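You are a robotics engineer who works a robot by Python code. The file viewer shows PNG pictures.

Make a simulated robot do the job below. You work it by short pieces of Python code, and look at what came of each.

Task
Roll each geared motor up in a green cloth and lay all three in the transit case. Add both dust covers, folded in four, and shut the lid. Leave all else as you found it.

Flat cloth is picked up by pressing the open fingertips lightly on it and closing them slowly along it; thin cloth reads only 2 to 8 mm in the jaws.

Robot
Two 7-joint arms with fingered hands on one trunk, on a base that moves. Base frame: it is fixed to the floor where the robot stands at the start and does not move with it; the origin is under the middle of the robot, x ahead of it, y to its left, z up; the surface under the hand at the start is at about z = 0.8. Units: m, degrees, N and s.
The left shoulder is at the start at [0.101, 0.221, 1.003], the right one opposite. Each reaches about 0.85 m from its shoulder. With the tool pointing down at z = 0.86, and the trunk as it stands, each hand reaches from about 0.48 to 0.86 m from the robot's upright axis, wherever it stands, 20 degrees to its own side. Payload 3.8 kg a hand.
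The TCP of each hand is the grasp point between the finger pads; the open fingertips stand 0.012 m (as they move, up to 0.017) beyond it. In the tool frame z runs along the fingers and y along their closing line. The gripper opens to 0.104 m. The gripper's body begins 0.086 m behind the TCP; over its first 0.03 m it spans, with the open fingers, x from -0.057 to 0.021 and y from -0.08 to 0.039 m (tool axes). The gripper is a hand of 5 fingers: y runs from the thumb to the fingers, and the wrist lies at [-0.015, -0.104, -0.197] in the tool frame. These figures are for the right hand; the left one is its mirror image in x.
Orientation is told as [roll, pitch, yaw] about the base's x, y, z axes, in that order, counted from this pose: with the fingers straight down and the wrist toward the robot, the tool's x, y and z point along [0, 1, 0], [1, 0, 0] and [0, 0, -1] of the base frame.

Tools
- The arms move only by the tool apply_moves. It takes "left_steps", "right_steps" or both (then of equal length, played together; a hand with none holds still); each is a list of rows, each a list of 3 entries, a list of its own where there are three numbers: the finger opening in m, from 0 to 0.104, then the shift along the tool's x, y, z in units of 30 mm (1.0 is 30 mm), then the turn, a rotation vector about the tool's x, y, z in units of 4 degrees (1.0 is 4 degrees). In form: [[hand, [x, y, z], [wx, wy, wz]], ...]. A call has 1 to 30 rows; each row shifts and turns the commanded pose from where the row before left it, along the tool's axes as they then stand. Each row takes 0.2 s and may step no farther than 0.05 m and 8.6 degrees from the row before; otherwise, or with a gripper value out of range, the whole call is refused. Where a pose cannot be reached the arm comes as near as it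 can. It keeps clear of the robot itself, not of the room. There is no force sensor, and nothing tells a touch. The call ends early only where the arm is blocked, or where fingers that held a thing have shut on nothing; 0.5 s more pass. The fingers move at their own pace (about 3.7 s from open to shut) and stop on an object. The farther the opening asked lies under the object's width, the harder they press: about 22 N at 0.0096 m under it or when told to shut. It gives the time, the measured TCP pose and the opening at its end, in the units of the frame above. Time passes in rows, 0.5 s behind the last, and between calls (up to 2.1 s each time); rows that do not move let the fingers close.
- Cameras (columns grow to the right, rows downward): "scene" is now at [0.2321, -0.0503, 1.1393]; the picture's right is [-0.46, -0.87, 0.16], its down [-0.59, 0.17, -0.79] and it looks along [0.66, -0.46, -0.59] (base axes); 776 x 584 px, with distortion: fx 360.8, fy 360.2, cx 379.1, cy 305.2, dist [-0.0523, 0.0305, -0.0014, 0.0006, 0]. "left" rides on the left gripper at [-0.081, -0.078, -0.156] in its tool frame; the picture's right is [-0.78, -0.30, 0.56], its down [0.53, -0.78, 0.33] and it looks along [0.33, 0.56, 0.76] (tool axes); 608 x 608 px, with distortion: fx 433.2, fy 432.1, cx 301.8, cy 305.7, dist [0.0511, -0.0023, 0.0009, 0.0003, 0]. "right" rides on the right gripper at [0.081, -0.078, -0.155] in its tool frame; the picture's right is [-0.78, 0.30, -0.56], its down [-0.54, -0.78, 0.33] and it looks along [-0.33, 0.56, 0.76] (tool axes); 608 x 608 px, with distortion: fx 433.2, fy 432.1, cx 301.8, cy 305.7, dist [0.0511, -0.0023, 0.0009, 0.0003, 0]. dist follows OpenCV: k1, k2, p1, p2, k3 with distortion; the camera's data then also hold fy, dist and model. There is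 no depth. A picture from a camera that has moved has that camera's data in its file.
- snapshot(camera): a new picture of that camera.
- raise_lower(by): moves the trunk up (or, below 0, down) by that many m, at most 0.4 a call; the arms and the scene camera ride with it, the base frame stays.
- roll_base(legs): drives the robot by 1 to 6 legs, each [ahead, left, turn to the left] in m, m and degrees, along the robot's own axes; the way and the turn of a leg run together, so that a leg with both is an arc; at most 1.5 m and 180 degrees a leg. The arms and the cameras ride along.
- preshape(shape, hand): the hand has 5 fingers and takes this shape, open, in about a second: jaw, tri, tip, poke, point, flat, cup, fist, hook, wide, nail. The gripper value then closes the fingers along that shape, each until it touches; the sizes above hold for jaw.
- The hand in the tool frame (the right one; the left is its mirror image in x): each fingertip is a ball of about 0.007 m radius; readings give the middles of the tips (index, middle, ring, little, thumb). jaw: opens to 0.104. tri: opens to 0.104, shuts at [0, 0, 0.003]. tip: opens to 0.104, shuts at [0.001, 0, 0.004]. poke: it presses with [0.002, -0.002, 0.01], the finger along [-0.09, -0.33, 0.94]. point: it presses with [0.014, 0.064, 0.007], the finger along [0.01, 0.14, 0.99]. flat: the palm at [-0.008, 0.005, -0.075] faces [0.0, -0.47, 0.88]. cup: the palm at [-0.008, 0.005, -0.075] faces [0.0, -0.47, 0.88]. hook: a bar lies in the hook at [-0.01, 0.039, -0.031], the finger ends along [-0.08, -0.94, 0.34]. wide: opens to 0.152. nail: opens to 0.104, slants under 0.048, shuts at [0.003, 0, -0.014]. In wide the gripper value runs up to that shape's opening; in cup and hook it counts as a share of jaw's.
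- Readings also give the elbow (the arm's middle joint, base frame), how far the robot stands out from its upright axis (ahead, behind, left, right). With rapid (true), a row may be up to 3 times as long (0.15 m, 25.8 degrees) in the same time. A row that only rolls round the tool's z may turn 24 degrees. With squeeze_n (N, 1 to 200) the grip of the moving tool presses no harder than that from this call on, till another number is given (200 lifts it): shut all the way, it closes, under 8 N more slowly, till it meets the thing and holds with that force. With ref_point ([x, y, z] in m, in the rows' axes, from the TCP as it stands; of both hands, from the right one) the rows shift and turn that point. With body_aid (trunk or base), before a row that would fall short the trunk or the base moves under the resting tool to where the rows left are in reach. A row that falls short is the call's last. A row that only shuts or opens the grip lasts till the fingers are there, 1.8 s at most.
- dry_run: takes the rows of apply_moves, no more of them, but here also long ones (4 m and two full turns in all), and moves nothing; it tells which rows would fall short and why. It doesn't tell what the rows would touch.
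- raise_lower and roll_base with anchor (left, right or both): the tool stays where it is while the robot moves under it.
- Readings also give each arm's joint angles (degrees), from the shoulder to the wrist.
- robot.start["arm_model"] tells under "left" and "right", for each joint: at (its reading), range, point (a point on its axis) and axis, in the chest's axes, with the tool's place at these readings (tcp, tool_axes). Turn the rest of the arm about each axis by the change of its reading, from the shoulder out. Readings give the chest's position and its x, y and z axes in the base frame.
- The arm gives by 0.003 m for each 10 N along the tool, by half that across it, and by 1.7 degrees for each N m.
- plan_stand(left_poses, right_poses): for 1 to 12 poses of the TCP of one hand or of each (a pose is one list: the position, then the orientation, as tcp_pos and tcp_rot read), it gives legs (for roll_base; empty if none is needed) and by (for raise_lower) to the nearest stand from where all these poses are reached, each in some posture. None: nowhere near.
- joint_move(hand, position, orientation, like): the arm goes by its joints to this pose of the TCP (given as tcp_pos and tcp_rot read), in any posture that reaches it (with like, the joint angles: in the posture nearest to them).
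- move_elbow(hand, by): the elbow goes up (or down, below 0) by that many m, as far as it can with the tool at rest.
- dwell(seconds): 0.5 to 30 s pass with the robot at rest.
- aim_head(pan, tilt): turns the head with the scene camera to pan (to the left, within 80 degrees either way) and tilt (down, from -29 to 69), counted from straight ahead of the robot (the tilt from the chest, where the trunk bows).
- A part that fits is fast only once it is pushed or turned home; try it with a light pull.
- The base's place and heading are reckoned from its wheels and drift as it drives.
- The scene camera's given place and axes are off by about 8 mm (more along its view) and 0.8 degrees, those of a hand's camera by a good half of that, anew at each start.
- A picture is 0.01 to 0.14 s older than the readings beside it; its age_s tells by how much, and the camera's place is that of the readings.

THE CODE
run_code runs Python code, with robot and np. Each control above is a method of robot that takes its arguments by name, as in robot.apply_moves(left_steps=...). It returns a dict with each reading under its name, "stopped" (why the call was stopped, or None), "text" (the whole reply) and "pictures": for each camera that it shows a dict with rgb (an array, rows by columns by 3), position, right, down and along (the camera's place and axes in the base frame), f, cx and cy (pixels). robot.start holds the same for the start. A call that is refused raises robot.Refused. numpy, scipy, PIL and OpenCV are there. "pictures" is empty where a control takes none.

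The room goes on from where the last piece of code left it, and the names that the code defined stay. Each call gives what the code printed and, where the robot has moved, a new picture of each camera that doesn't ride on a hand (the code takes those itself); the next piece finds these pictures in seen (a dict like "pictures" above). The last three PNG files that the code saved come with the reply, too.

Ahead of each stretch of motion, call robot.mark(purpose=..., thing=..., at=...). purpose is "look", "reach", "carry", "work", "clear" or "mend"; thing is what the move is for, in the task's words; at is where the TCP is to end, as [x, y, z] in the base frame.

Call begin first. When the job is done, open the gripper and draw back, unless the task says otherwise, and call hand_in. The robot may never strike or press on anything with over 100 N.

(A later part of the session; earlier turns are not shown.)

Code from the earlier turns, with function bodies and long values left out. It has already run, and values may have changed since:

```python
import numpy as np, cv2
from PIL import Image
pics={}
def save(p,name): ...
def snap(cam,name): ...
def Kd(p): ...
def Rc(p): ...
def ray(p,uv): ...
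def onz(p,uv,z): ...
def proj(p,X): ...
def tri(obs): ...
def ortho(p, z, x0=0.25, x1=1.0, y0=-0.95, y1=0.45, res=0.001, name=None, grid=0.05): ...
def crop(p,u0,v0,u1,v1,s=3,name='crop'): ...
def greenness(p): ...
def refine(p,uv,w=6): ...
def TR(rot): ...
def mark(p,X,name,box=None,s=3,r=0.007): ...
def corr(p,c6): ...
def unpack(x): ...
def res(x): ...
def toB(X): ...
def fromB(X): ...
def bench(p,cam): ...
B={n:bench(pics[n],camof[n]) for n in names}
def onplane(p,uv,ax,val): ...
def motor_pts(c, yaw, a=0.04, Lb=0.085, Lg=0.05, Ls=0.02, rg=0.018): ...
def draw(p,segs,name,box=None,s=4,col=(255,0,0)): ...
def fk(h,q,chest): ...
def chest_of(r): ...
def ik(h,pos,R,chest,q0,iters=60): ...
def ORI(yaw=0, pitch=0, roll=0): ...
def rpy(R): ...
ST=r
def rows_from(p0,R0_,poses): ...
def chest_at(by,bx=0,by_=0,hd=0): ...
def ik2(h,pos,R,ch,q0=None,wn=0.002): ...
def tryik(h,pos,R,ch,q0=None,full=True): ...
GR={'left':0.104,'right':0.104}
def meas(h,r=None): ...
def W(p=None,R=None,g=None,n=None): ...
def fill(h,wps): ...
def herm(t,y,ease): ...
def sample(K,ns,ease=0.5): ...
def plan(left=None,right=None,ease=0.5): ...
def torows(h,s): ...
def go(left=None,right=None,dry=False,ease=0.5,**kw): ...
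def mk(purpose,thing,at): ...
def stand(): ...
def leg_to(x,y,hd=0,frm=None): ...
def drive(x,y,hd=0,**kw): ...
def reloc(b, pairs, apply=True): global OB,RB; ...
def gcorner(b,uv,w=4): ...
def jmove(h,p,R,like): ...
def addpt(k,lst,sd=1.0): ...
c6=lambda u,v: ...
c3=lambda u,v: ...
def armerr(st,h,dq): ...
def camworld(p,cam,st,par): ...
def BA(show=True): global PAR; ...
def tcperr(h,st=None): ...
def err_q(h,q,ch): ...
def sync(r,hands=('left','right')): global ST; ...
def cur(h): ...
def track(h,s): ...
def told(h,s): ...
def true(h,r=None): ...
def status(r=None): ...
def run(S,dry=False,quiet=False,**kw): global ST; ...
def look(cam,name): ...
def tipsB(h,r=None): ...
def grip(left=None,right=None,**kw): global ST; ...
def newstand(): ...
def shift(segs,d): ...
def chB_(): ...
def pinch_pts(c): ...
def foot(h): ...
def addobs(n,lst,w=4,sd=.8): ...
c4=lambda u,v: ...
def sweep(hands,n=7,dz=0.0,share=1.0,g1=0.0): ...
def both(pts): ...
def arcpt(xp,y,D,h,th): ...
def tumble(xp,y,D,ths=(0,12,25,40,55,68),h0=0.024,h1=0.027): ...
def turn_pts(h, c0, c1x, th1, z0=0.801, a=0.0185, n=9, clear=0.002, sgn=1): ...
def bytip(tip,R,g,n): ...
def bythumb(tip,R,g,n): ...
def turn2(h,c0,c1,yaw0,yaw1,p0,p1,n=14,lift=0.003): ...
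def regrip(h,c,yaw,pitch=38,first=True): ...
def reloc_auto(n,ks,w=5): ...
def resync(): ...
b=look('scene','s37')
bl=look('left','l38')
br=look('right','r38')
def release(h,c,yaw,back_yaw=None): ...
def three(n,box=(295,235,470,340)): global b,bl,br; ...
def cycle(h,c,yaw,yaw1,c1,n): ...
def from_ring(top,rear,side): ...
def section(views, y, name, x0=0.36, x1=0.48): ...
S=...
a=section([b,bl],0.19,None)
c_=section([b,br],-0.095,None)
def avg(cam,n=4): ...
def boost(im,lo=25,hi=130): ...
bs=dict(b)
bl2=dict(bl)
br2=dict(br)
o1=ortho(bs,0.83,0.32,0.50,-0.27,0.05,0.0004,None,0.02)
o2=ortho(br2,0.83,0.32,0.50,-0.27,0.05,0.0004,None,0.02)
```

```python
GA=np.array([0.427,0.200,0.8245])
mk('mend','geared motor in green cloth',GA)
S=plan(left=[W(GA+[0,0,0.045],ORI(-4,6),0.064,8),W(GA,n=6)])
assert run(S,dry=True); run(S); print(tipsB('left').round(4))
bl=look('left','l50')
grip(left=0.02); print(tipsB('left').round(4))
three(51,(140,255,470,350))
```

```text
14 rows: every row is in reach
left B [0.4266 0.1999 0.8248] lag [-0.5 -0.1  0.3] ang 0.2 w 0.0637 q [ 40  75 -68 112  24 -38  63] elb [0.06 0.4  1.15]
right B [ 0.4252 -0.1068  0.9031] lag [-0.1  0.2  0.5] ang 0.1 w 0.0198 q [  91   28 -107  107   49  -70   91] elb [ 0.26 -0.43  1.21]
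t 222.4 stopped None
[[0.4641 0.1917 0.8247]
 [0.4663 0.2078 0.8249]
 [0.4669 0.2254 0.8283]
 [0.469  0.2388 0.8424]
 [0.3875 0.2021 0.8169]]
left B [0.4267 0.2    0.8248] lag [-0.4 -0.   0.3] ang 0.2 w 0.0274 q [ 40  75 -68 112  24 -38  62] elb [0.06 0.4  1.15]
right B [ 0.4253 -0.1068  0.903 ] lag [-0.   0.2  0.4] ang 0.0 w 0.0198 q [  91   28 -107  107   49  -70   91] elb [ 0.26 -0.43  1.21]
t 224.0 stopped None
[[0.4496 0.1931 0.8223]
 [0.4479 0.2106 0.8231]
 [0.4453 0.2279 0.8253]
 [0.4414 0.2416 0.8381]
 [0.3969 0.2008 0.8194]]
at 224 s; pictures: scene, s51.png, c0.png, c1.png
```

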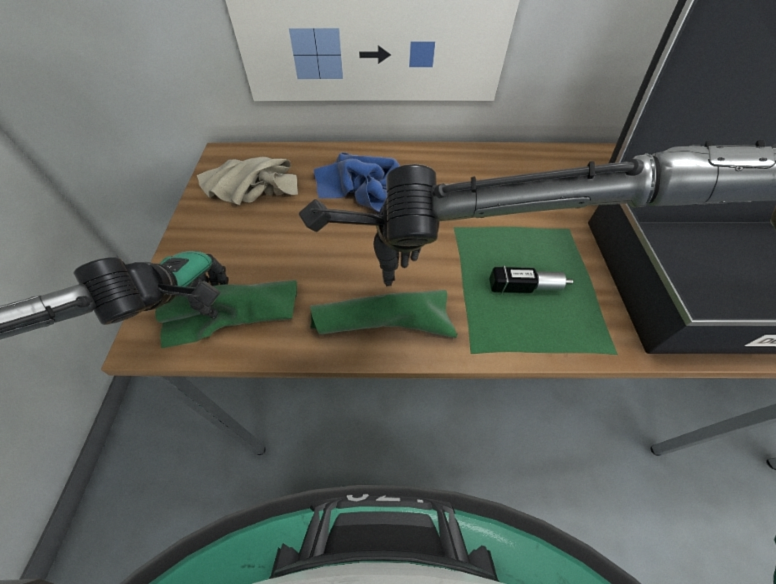

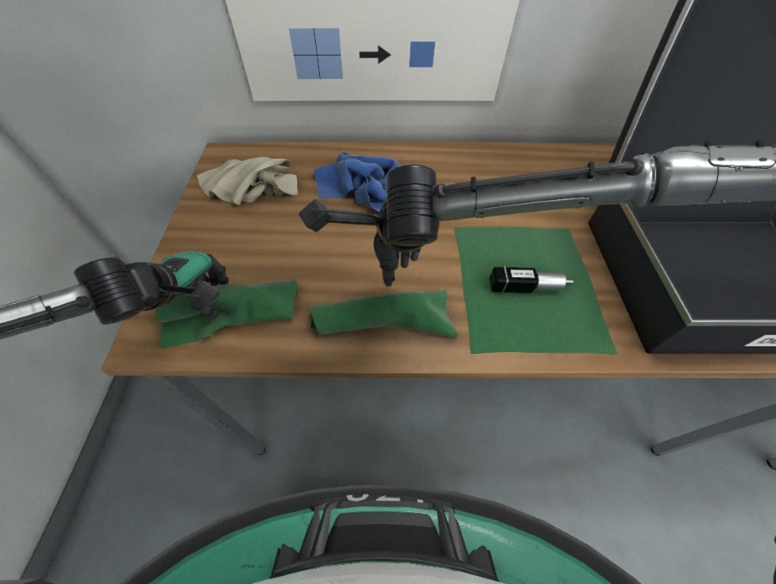

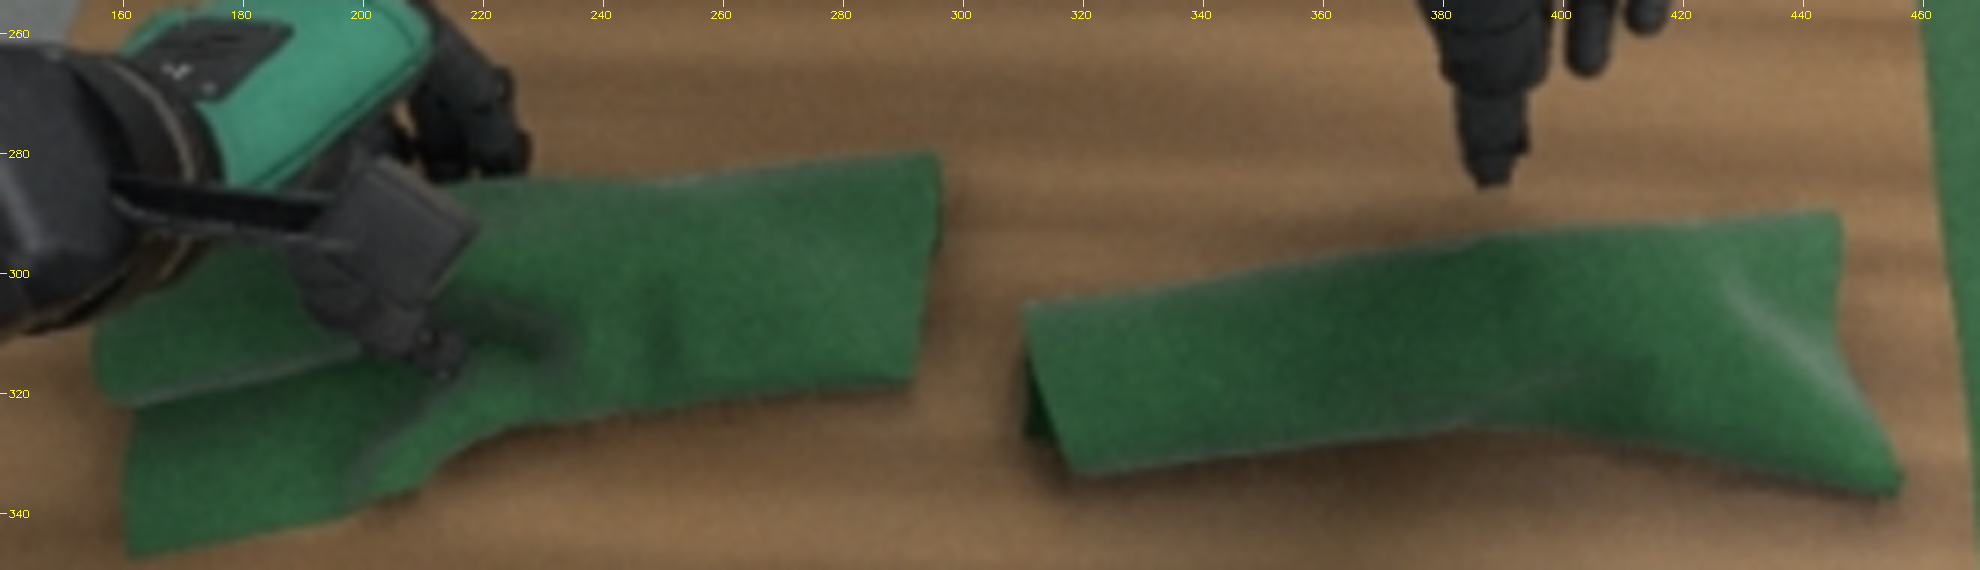

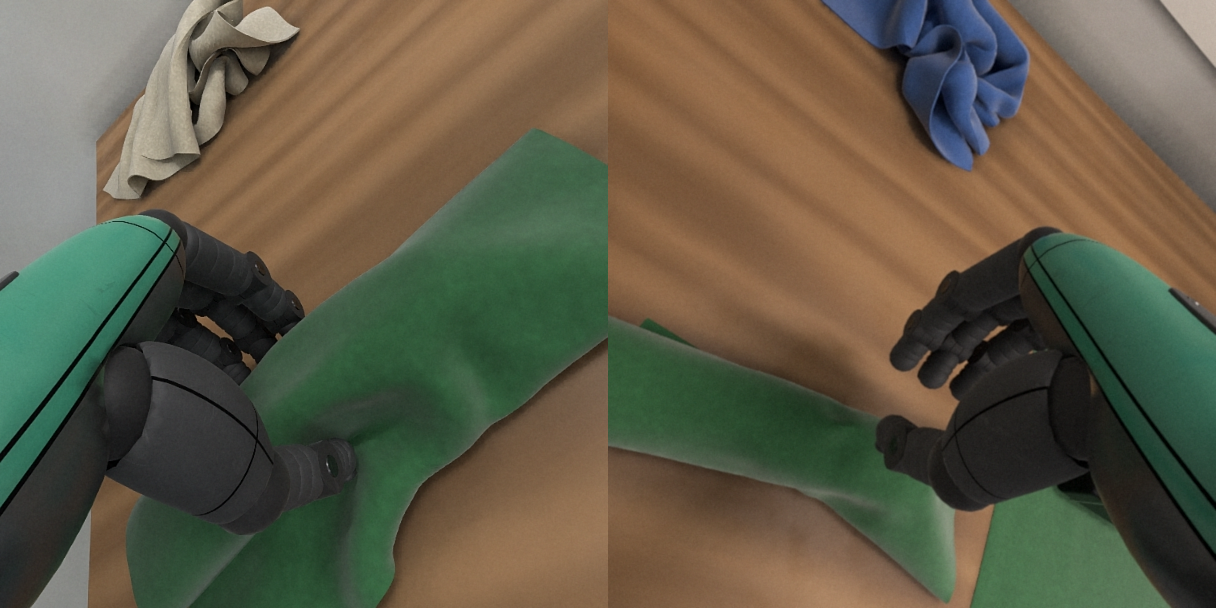

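```python
mk('mend','geared motor in green cloth',[0.415,0.2,0.85])
go(left=[W([0.415,0.2,0.85],ORI(-4,0),0.016,7)])
l52=look('left','l52'); print(tipsB('left').round(4))
three(53,(140,255,470,350))
Image.fromarray(np.hstack([pics['l51']['rgb'],pics['l53']['rgb']])).save('c1.png')
```

```text
left B [0.4153 0.2004 0.8497] lag [ 0.2  0.3 -0.2] ang 0.1 w 0.0238 q [ 44  77 -68 116  38 -44  53] elb [0.06 0.4  1.16]
right B [ 0.4257 -0.1066  0.9028] lag [0.4 0.4 0.2] ang 0.0 w 0.0198 q [  91   28 -107  107   49  -70   91] elb [ 0.26 -0.43  1.21]
t 226.0 stopped None
[[0.4367 0.1941 0.845 ]
 [0.4349 0.2111 0.8456]
 [0.4324 0.2269 0.8504]
 [0.4303 0.2426 0.861 ]
 [0.3851 0.1985 0.8459]]
at 226 s; pictures: scene, s53.png, c0.png, c1.png
```

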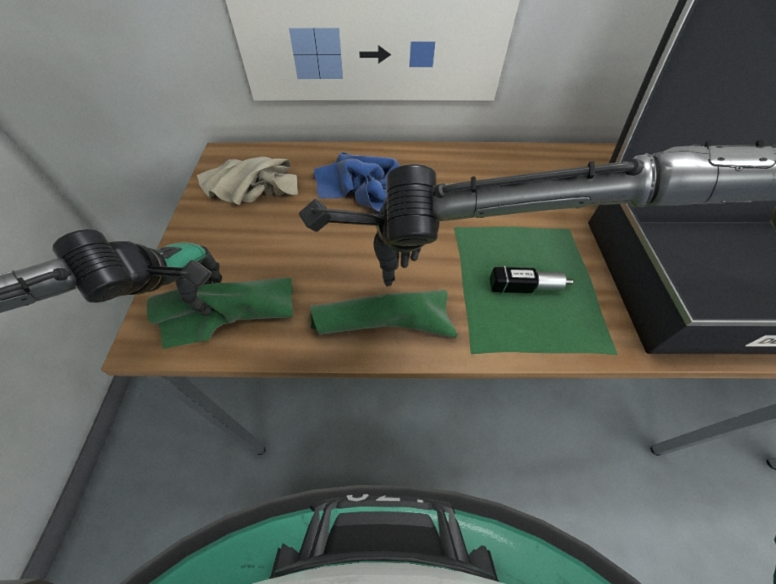

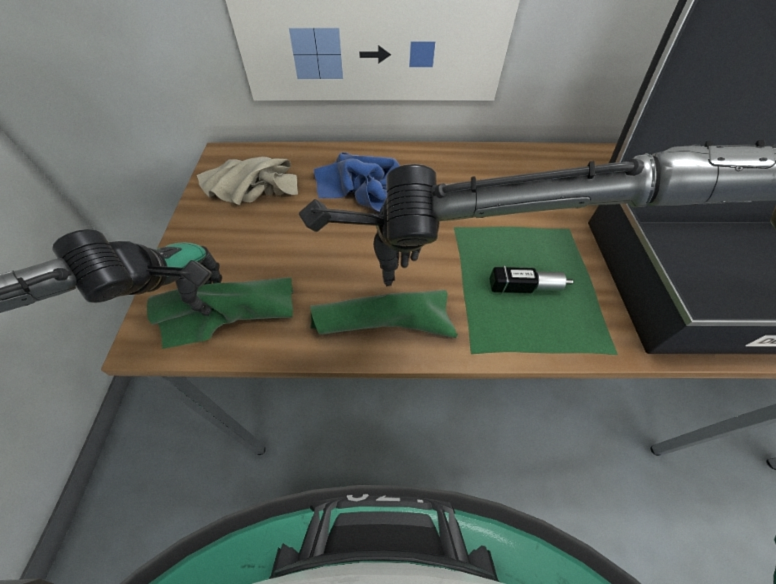

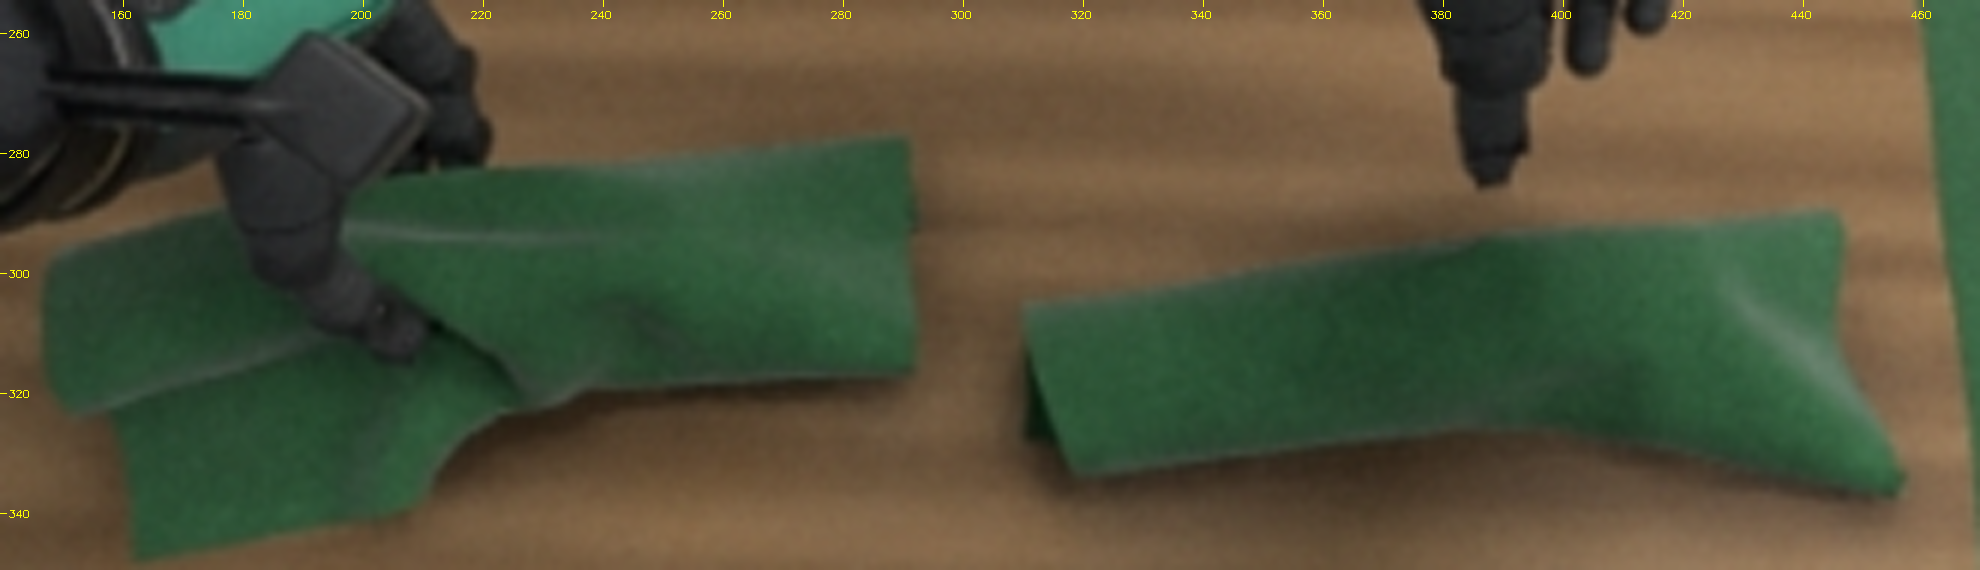

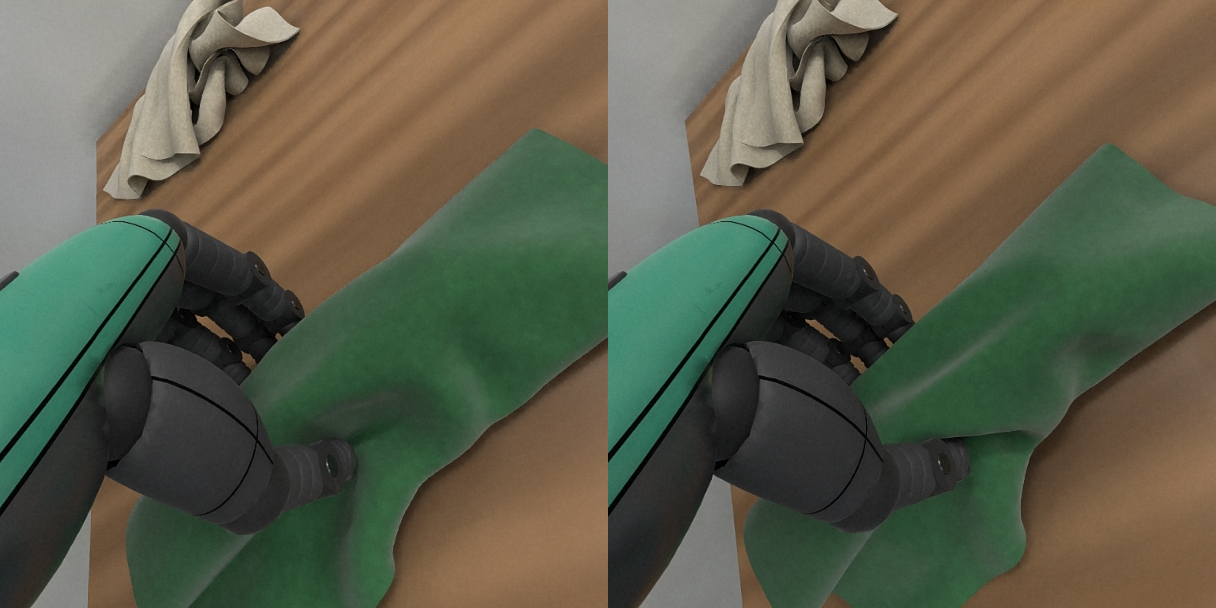

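```python
mk('mend','geared motor in green cloth',[0.425,0.198,0.834])
go(left=[W([0.424,0.2,0.8245],ORI(-4,0),0.02,5)],quiet=True); print(tipsB('left').round(4),ST['left_width'])
S=plan(left=turn2('left',np.array([0.420,0.2,0.8215]),[0.42,0.198,0.831],-4,-4,0,-57,n=10,lift=0.002),ease=1)
assert run(S,dry=True); run(S); print(tipsB('left').round(4))
three(54,(140,255,470,350))
```

```text
[[0.4446 0.1926 0.8251]
 [0.4428 0.2085 0.8247]
 [0.4401 0.2254 0.8297]
 [0.4397 0.2419 0.8409]
 [0.3919 0.1985 0.8256]] 0.0254
10 rows: every row is in reach
left B [0.4269 0.1979 0.8316] lag [ 2.  -0.   2.4] ang 0.4 w 0.0254 q [ 66  34 -73  52  75 -96  12] elb [0.22 0.27 1.12]
right B [ 0.4259 -0.1071  0.9028] lag [ 0.5 -0.1  0.1] ang 0.0 w 0.0198 q [  91   28 -107  106   48  -70   91] elb [ 0.26 -0.43  1.21]
t 230.0 stopped None
[[0.4336 0.1908 0.811 ]
 [0.4336 0.2083 0.8133]
 [0.436  0.2247 0.8195]
 [0.4461 0.2399 0.8279]
 [0.4062 0.1955 0.8551]]
at 230 s; pictures: scene, s54.png, c0.png, c1.png
```

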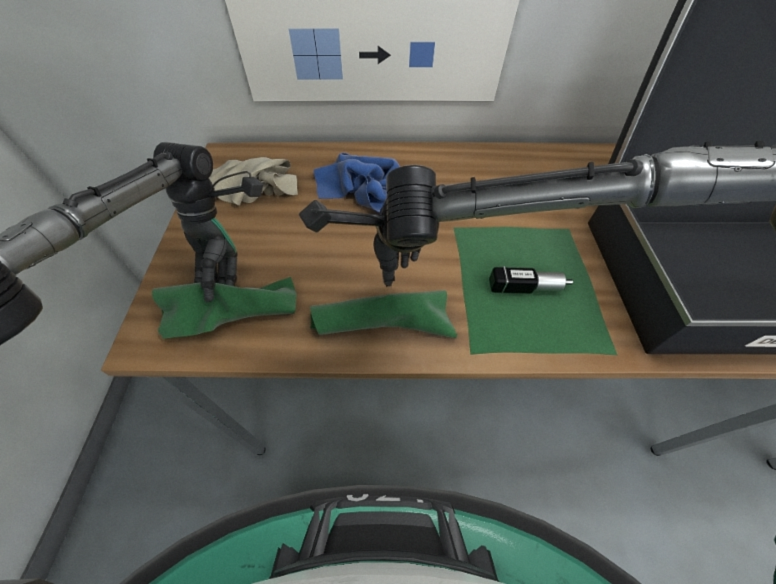

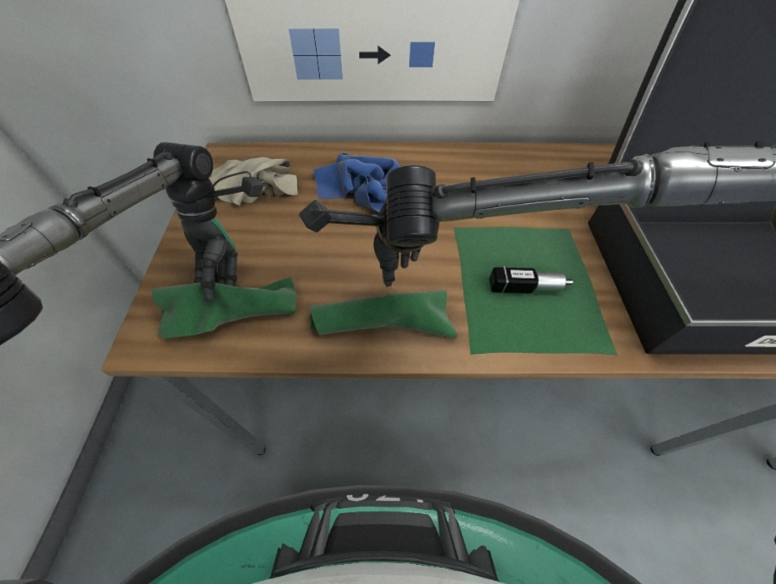

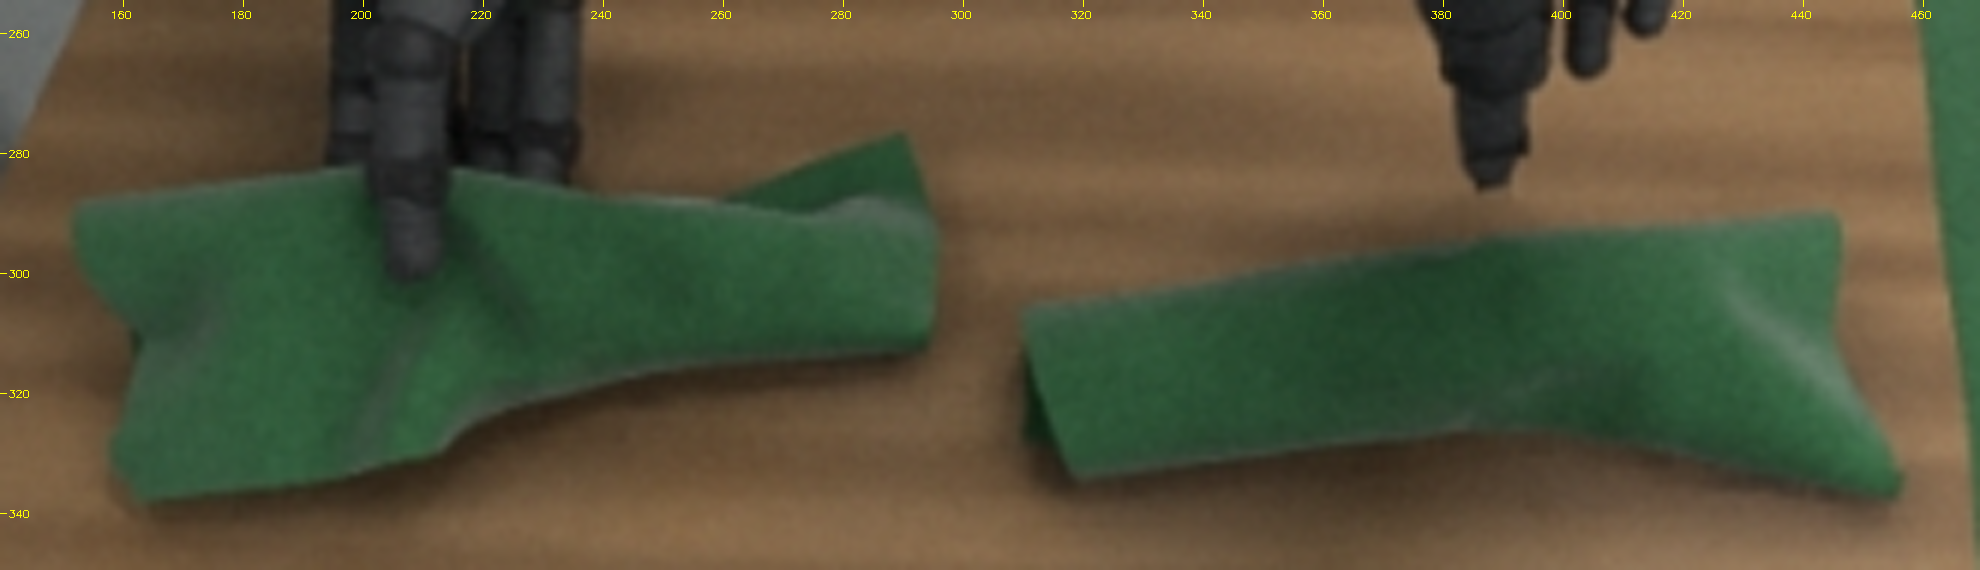

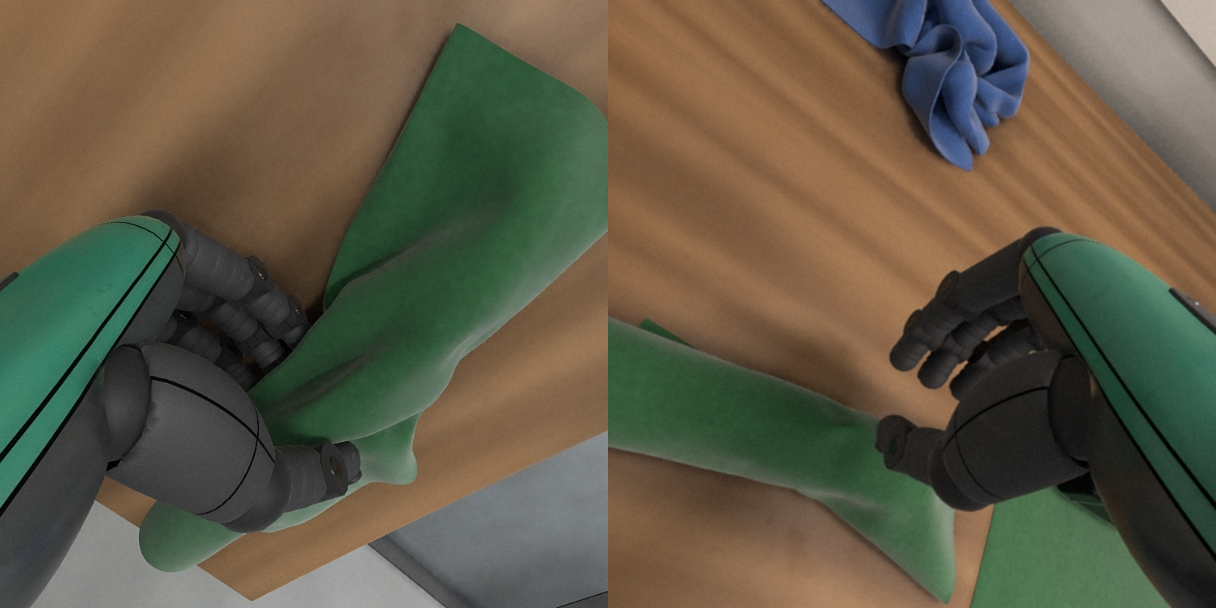

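```python
mk('mend','geared motor in green cloth',[0.425,0.195,0.875])
S=plan(left=release('left',[0.416,0.1975],-4,4))
assert run(S,dry=True); run(S)
three(55,(140,255,470,350))
a=section([b,bl,B['s54']],0.18,None); c_=section([b,bl],0.15,None)
Image.fromarray(a).save('c2.png')
```

```text
17 rows: every row is in reach
left B [0.4246 0.1912 0.8753] lag [-0.4 -0.2 -0.7] ang 0.3 w 0.063 q [ 49  75 -68 118  37 -54  62] elb [0.07 0.4  1.16]
right B [ 0.4255 -0.107   0.9028] lag [0.2 0.  0.2] ang 0.0 w 0.0198 q [  91   28 -107  107   49  -70   91] elb [ 0.26 -0.43  1.21]
t 234.0 stopped None
at 234 s; pictures: scene, c0.png, c1.png, c2.png
```

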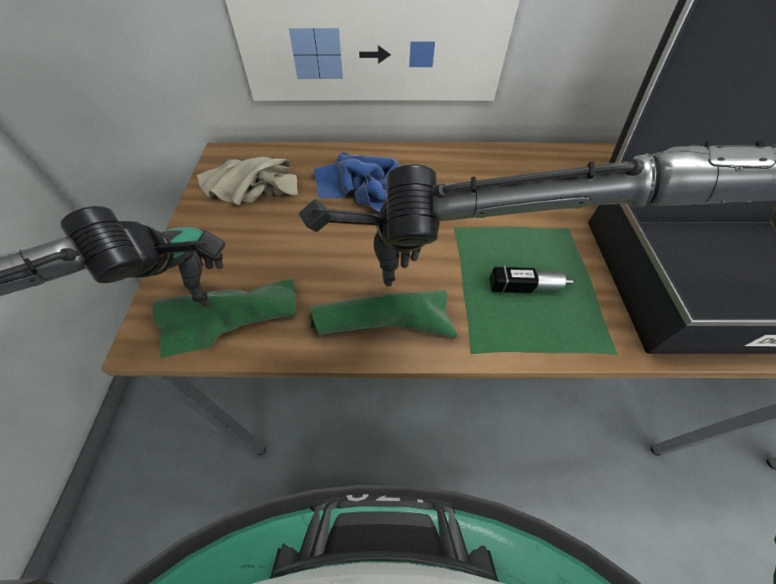

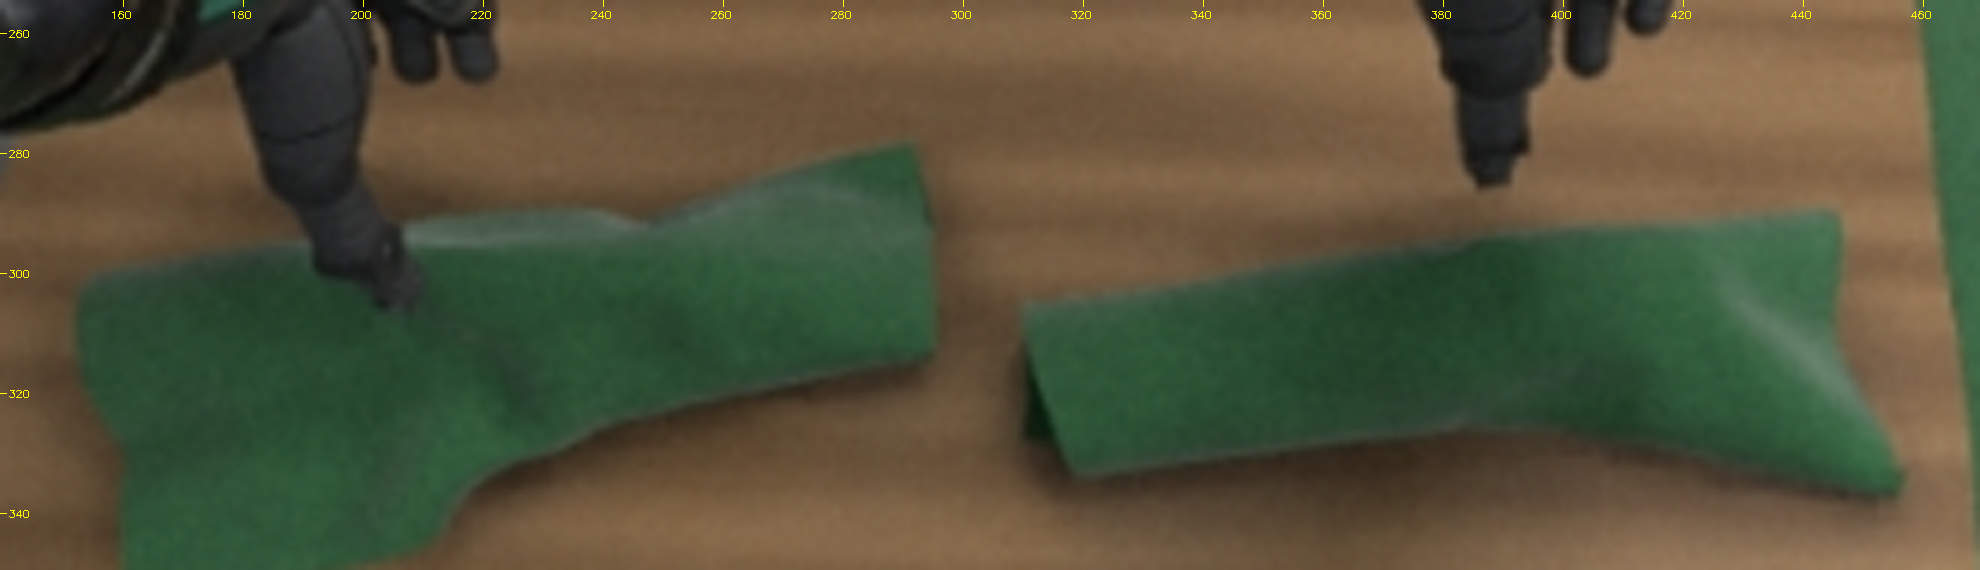

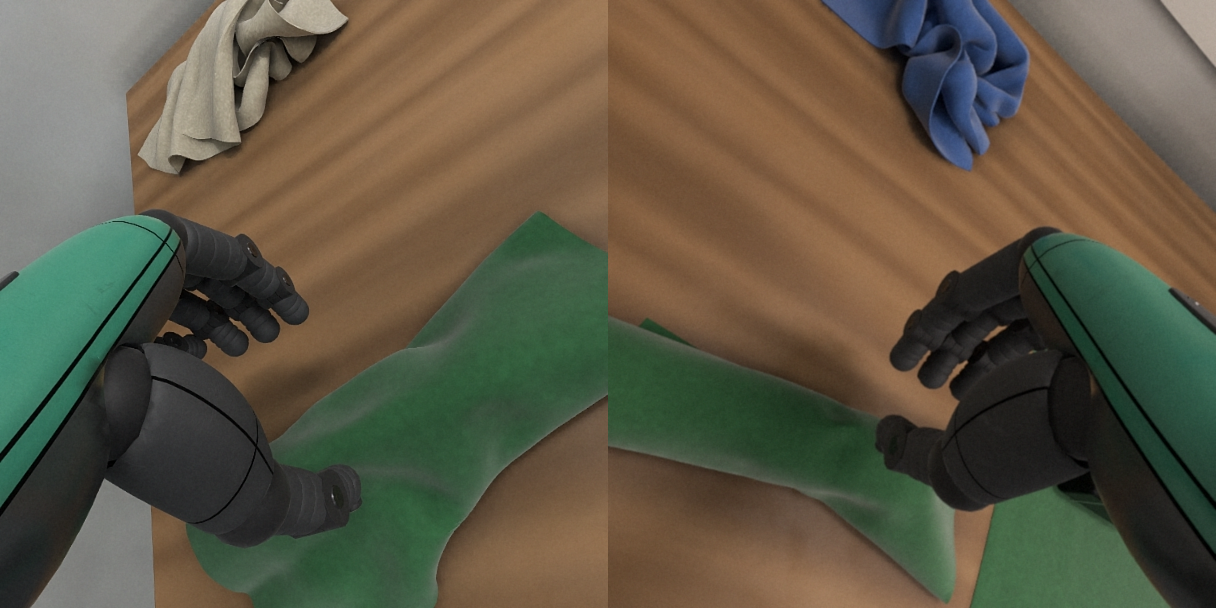

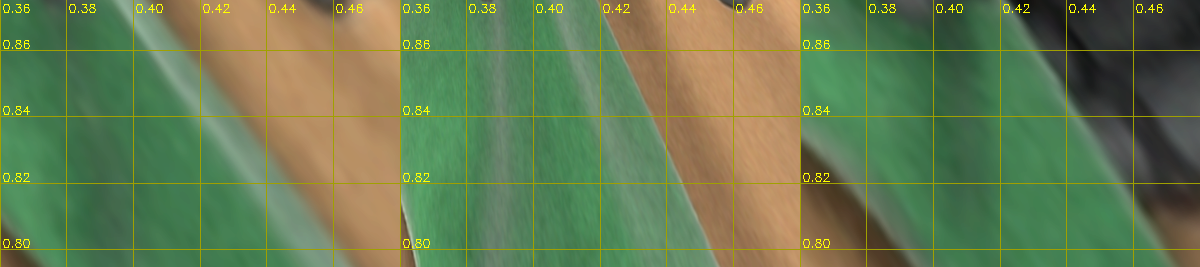

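```python
import inspect
status()
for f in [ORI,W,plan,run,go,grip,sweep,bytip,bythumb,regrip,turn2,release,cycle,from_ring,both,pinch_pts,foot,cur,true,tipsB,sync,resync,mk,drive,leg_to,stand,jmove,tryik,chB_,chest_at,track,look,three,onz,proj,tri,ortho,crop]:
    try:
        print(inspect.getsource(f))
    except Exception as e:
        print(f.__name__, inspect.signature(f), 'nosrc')
```

```text
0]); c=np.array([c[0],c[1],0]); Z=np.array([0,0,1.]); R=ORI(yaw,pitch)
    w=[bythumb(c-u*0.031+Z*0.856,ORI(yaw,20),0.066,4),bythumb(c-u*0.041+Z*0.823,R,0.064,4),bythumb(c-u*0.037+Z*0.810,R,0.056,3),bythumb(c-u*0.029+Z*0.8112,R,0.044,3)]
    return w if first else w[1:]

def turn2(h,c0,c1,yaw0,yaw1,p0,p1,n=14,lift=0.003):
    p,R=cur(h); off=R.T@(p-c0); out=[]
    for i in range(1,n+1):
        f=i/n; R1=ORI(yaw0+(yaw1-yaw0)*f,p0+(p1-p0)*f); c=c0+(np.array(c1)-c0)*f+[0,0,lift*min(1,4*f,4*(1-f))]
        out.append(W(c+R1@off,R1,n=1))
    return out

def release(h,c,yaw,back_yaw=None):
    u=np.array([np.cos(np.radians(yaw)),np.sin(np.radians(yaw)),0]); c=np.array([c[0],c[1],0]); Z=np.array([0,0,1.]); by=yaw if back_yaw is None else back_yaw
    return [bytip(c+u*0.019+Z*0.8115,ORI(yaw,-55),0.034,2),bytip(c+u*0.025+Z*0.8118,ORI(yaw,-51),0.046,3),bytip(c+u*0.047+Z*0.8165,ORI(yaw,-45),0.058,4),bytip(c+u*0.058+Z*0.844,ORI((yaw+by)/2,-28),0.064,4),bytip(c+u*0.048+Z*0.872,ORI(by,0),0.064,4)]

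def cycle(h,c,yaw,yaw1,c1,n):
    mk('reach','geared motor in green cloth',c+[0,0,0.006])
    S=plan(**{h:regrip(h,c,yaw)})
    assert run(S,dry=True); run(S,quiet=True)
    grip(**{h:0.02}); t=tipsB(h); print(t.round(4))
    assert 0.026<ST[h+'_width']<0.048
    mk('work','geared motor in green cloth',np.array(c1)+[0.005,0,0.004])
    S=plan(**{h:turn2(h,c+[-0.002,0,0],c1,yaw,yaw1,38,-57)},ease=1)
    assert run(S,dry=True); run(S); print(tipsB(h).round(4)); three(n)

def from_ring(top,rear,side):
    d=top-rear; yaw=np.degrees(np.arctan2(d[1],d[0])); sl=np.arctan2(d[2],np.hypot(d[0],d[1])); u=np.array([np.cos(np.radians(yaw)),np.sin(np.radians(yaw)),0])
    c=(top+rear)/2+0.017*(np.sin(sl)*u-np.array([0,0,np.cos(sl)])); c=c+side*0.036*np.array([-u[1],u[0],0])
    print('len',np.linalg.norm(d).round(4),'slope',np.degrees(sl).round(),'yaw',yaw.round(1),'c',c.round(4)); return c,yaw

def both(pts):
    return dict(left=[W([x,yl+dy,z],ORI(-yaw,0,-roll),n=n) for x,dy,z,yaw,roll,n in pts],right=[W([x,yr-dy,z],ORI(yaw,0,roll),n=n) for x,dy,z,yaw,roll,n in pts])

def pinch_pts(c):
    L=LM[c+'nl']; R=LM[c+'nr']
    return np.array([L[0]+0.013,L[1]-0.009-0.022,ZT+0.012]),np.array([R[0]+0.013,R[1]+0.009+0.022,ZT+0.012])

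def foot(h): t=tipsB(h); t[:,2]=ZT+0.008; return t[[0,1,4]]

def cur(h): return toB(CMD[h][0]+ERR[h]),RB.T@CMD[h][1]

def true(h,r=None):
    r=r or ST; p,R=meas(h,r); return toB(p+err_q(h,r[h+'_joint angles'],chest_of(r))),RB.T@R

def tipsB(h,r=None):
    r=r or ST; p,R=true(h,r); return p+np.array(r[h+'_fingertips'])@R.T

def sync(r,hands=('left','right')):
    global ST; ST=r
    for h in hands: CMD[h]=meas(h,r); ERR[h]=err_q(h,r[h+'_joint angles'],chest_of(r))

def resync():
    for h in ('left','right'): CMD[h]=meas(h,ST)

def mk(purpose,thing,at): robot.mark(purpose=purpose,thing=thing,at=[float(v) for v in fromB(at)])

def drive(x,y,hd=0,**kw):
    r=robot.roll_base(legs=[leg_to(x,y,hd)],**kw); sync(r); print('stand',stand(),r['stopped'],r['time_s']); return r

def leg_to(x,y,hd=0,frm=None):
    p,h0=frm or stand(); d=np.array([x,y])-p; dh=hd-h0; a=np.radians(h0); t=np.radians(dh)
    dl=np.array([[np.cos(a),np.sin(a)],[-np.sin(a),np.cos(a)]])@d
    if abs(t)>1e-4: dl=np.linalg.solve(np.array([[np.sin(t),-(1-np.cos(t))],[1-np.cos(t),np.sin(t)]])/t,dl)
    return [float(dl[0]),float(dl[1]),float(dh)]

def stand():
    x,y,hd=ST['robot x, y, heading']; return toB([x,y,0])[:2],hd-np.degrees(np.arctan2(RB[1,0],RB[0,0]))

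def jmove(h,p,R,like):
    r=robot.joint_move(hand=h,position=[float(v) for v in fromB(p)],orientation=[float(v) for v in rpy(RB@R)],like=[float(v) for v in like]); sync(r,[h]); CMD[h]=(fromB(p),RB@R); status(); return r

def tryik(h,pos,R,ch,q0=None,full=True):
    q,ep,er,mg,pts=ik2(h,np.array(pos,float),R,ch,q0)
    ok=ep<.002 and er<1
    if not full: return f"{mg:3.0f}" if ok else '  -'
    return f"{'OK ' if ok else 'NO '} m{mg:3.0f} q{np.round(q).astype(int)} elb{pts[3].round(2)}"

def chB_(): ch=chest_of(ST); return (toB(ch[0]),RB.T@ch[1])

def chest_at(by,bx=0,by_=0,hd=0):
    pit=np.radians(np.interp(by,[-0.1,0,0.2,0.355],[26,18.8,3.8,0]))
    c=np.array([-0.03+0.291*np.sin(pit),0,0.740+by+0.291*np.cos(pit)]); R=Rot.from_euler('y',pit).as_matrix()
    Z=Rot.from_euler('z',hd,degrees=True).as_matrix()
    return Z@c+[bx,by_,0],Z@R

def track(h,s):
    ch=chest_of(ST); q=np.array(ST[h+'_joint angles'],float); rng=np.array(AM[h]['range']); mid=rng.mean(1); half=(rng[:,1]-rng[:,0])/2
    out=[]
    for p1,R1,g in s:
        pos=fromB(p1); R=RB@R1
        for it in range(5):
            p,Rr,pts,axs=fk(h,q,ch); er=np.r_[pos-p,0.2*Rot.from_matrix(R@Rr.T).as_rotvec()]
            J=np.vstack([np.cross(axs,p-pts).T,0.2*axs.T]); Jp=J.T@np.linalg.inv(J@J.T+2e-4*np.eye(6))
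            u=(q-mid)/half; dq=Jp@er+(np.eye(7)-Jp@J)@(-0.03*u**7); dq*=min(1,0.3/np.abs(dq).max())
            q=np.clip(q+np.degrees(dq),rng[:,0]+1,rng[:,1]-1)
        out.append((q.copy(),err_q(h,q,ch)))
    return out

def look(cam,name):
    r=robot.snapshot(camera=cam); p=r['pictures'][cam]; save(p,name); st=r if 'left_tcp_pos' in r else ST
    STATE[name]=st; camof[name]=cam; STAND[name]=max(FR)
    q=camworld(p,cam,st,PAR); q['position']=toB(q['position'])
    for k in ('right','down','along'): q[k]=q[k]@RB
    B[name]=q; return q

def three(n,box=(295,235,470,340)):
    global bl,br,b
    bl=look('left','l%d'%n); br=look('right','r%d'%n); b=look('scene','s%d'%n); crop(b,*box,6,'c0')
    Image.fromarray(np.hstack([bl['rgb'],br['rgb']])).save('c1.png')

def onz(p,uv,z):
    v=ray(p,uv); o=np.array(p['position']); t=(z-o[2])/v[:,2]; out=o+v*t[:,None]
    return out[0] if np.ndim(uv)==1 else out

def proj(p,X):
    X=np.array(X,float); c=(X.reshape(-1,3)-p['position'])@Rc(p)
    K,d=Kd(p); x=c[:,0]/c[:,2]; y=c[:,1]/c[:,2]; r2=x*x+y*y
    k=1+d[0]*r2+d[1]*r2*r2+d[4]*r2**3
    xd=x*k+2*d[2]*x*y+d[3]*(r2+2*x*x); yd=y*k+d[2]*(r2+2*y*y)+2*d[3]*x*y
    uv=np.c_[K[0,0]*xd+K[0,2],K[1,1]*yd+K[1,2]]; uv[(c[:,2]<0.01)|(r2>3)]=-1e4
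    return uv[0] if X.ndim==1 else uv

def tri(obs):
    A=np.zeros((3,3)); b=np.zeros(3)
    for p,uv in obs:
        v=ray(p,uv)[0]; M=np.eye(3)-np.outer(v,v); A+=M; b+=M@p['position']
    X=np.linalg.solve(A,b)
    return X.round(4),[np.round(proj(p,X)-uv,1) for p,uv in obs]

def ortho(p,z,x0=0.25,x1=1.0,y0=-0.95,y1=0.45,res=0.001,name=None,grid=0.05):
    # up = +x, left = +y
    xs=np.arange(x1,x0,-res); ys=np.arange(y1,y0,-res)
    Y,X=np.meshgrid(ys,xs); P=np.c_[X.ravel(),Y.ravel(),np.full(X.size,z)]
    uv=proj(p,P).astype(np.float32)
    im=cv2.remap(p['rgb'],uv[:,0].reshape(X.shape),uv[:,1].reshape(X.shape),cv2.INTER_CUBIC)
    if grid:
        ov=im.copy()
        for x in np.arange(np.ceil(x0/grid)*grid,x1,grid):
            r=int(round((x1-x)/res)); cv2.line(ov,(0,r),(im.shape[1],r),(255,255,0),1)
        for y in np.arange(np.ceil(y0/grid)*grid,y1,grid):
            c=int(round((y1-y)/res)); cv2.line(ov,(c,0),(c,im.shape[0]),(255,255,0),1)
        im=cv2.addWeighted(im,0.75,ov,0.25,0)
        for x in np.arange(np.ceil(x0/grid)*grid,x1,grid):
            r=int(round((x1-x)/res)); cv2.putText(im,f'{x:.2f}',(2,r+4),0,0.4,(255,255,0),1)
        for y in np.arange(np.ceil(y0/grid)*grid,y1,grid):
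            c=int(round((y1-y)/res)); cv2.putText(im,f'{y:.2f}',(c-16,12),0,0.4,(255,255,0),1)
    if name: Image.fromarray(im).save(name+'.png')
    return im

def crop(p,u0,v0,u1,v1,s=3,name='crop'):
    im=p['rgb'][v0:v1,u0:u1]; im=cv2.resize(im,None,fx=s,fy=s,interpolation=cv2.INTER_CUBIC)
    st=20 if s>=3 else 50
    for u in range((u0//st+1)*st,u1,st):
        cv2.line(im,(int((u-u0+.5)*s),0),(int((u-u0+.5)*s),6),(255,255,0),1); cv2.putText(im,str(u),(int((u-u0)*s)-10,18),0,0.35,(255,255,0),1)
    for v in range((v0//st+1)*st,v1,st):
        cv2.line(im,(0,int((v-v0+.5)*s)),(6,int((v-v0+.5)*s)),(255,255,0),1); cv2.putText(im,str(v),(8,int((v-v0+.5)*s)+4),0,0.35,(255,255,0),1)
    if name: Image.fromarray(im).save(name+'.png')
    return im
at 234 s; pictures: none, as the robot has not moved
```

```python
three(200,(200,200,560,400))
```

```text
at 234 s; pictures: r200.png, s200.png, c1.png
```

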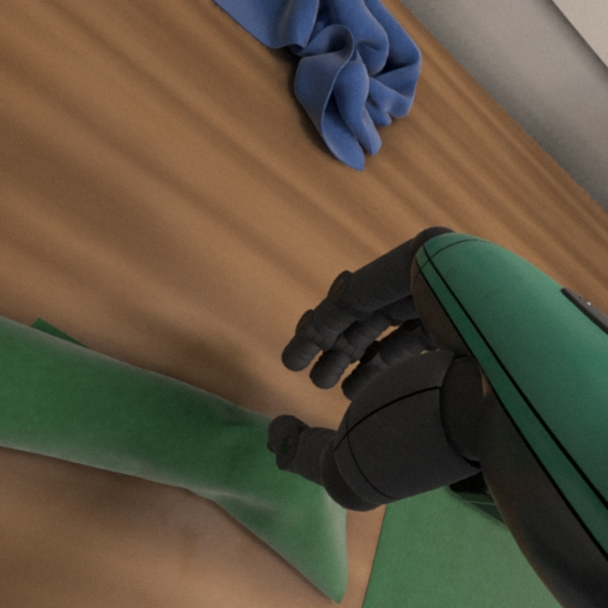

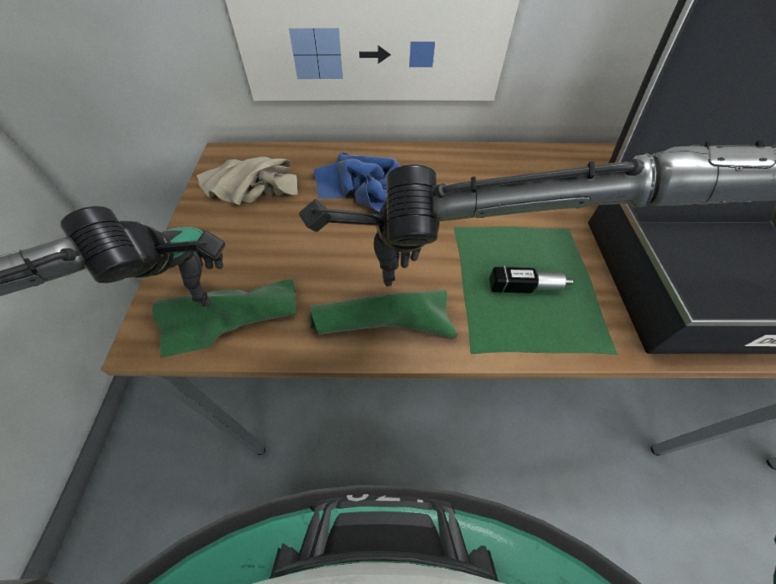

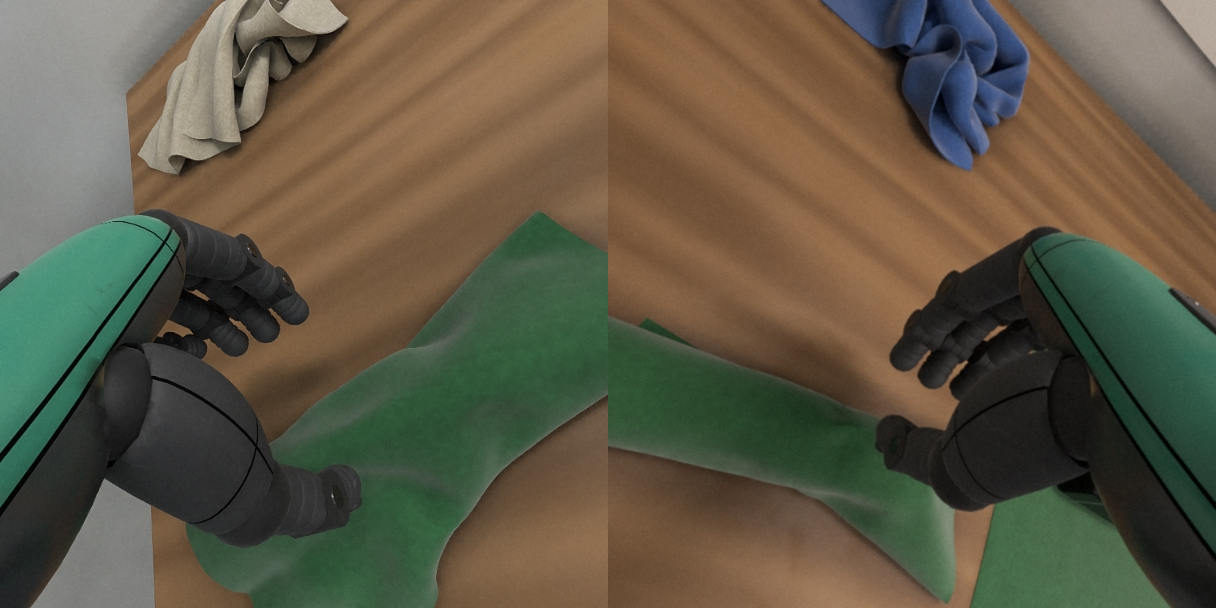

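```python
crop(b,135,255,315,375,7,'c0')
ortho(b,0.81,0.28,0.55,-0.28,0.37,0.0005,'o1')
im=cv2.resize(boost(bl['rgb']) if False else bl['rgb'][180:608,160:608],None,fx=2.2,fy=2.2,interpolation=cv2.INTER_CUBIC); Image.fromarray(im).save('c2.png')
status()
print(b['position'],b['along'])
```

```text
left B [0.4246 0.1912 0.8753] lag [-0.4 -0.2 -0.7] ang 0.3 w 0.063 q [ 49  75 -68 118  37 -54  62] elb [0.07 0.4  1.16]
right B [ 0.4255 -0.107   0.9028] lag [0.2 0.  0.2] ang 0.0 w 0.0198 q [  91   28 -107  107   49  -70   91] elb [ 0.26 -0.43  1.21]
t 234.0 stopped None
[ 0.06065004 -0.09612842  1.34945296] [ 0.55470267  0.00517636 -0.83203254]
at 234 s; pictures: c0.png, o1.png, c2.png
```

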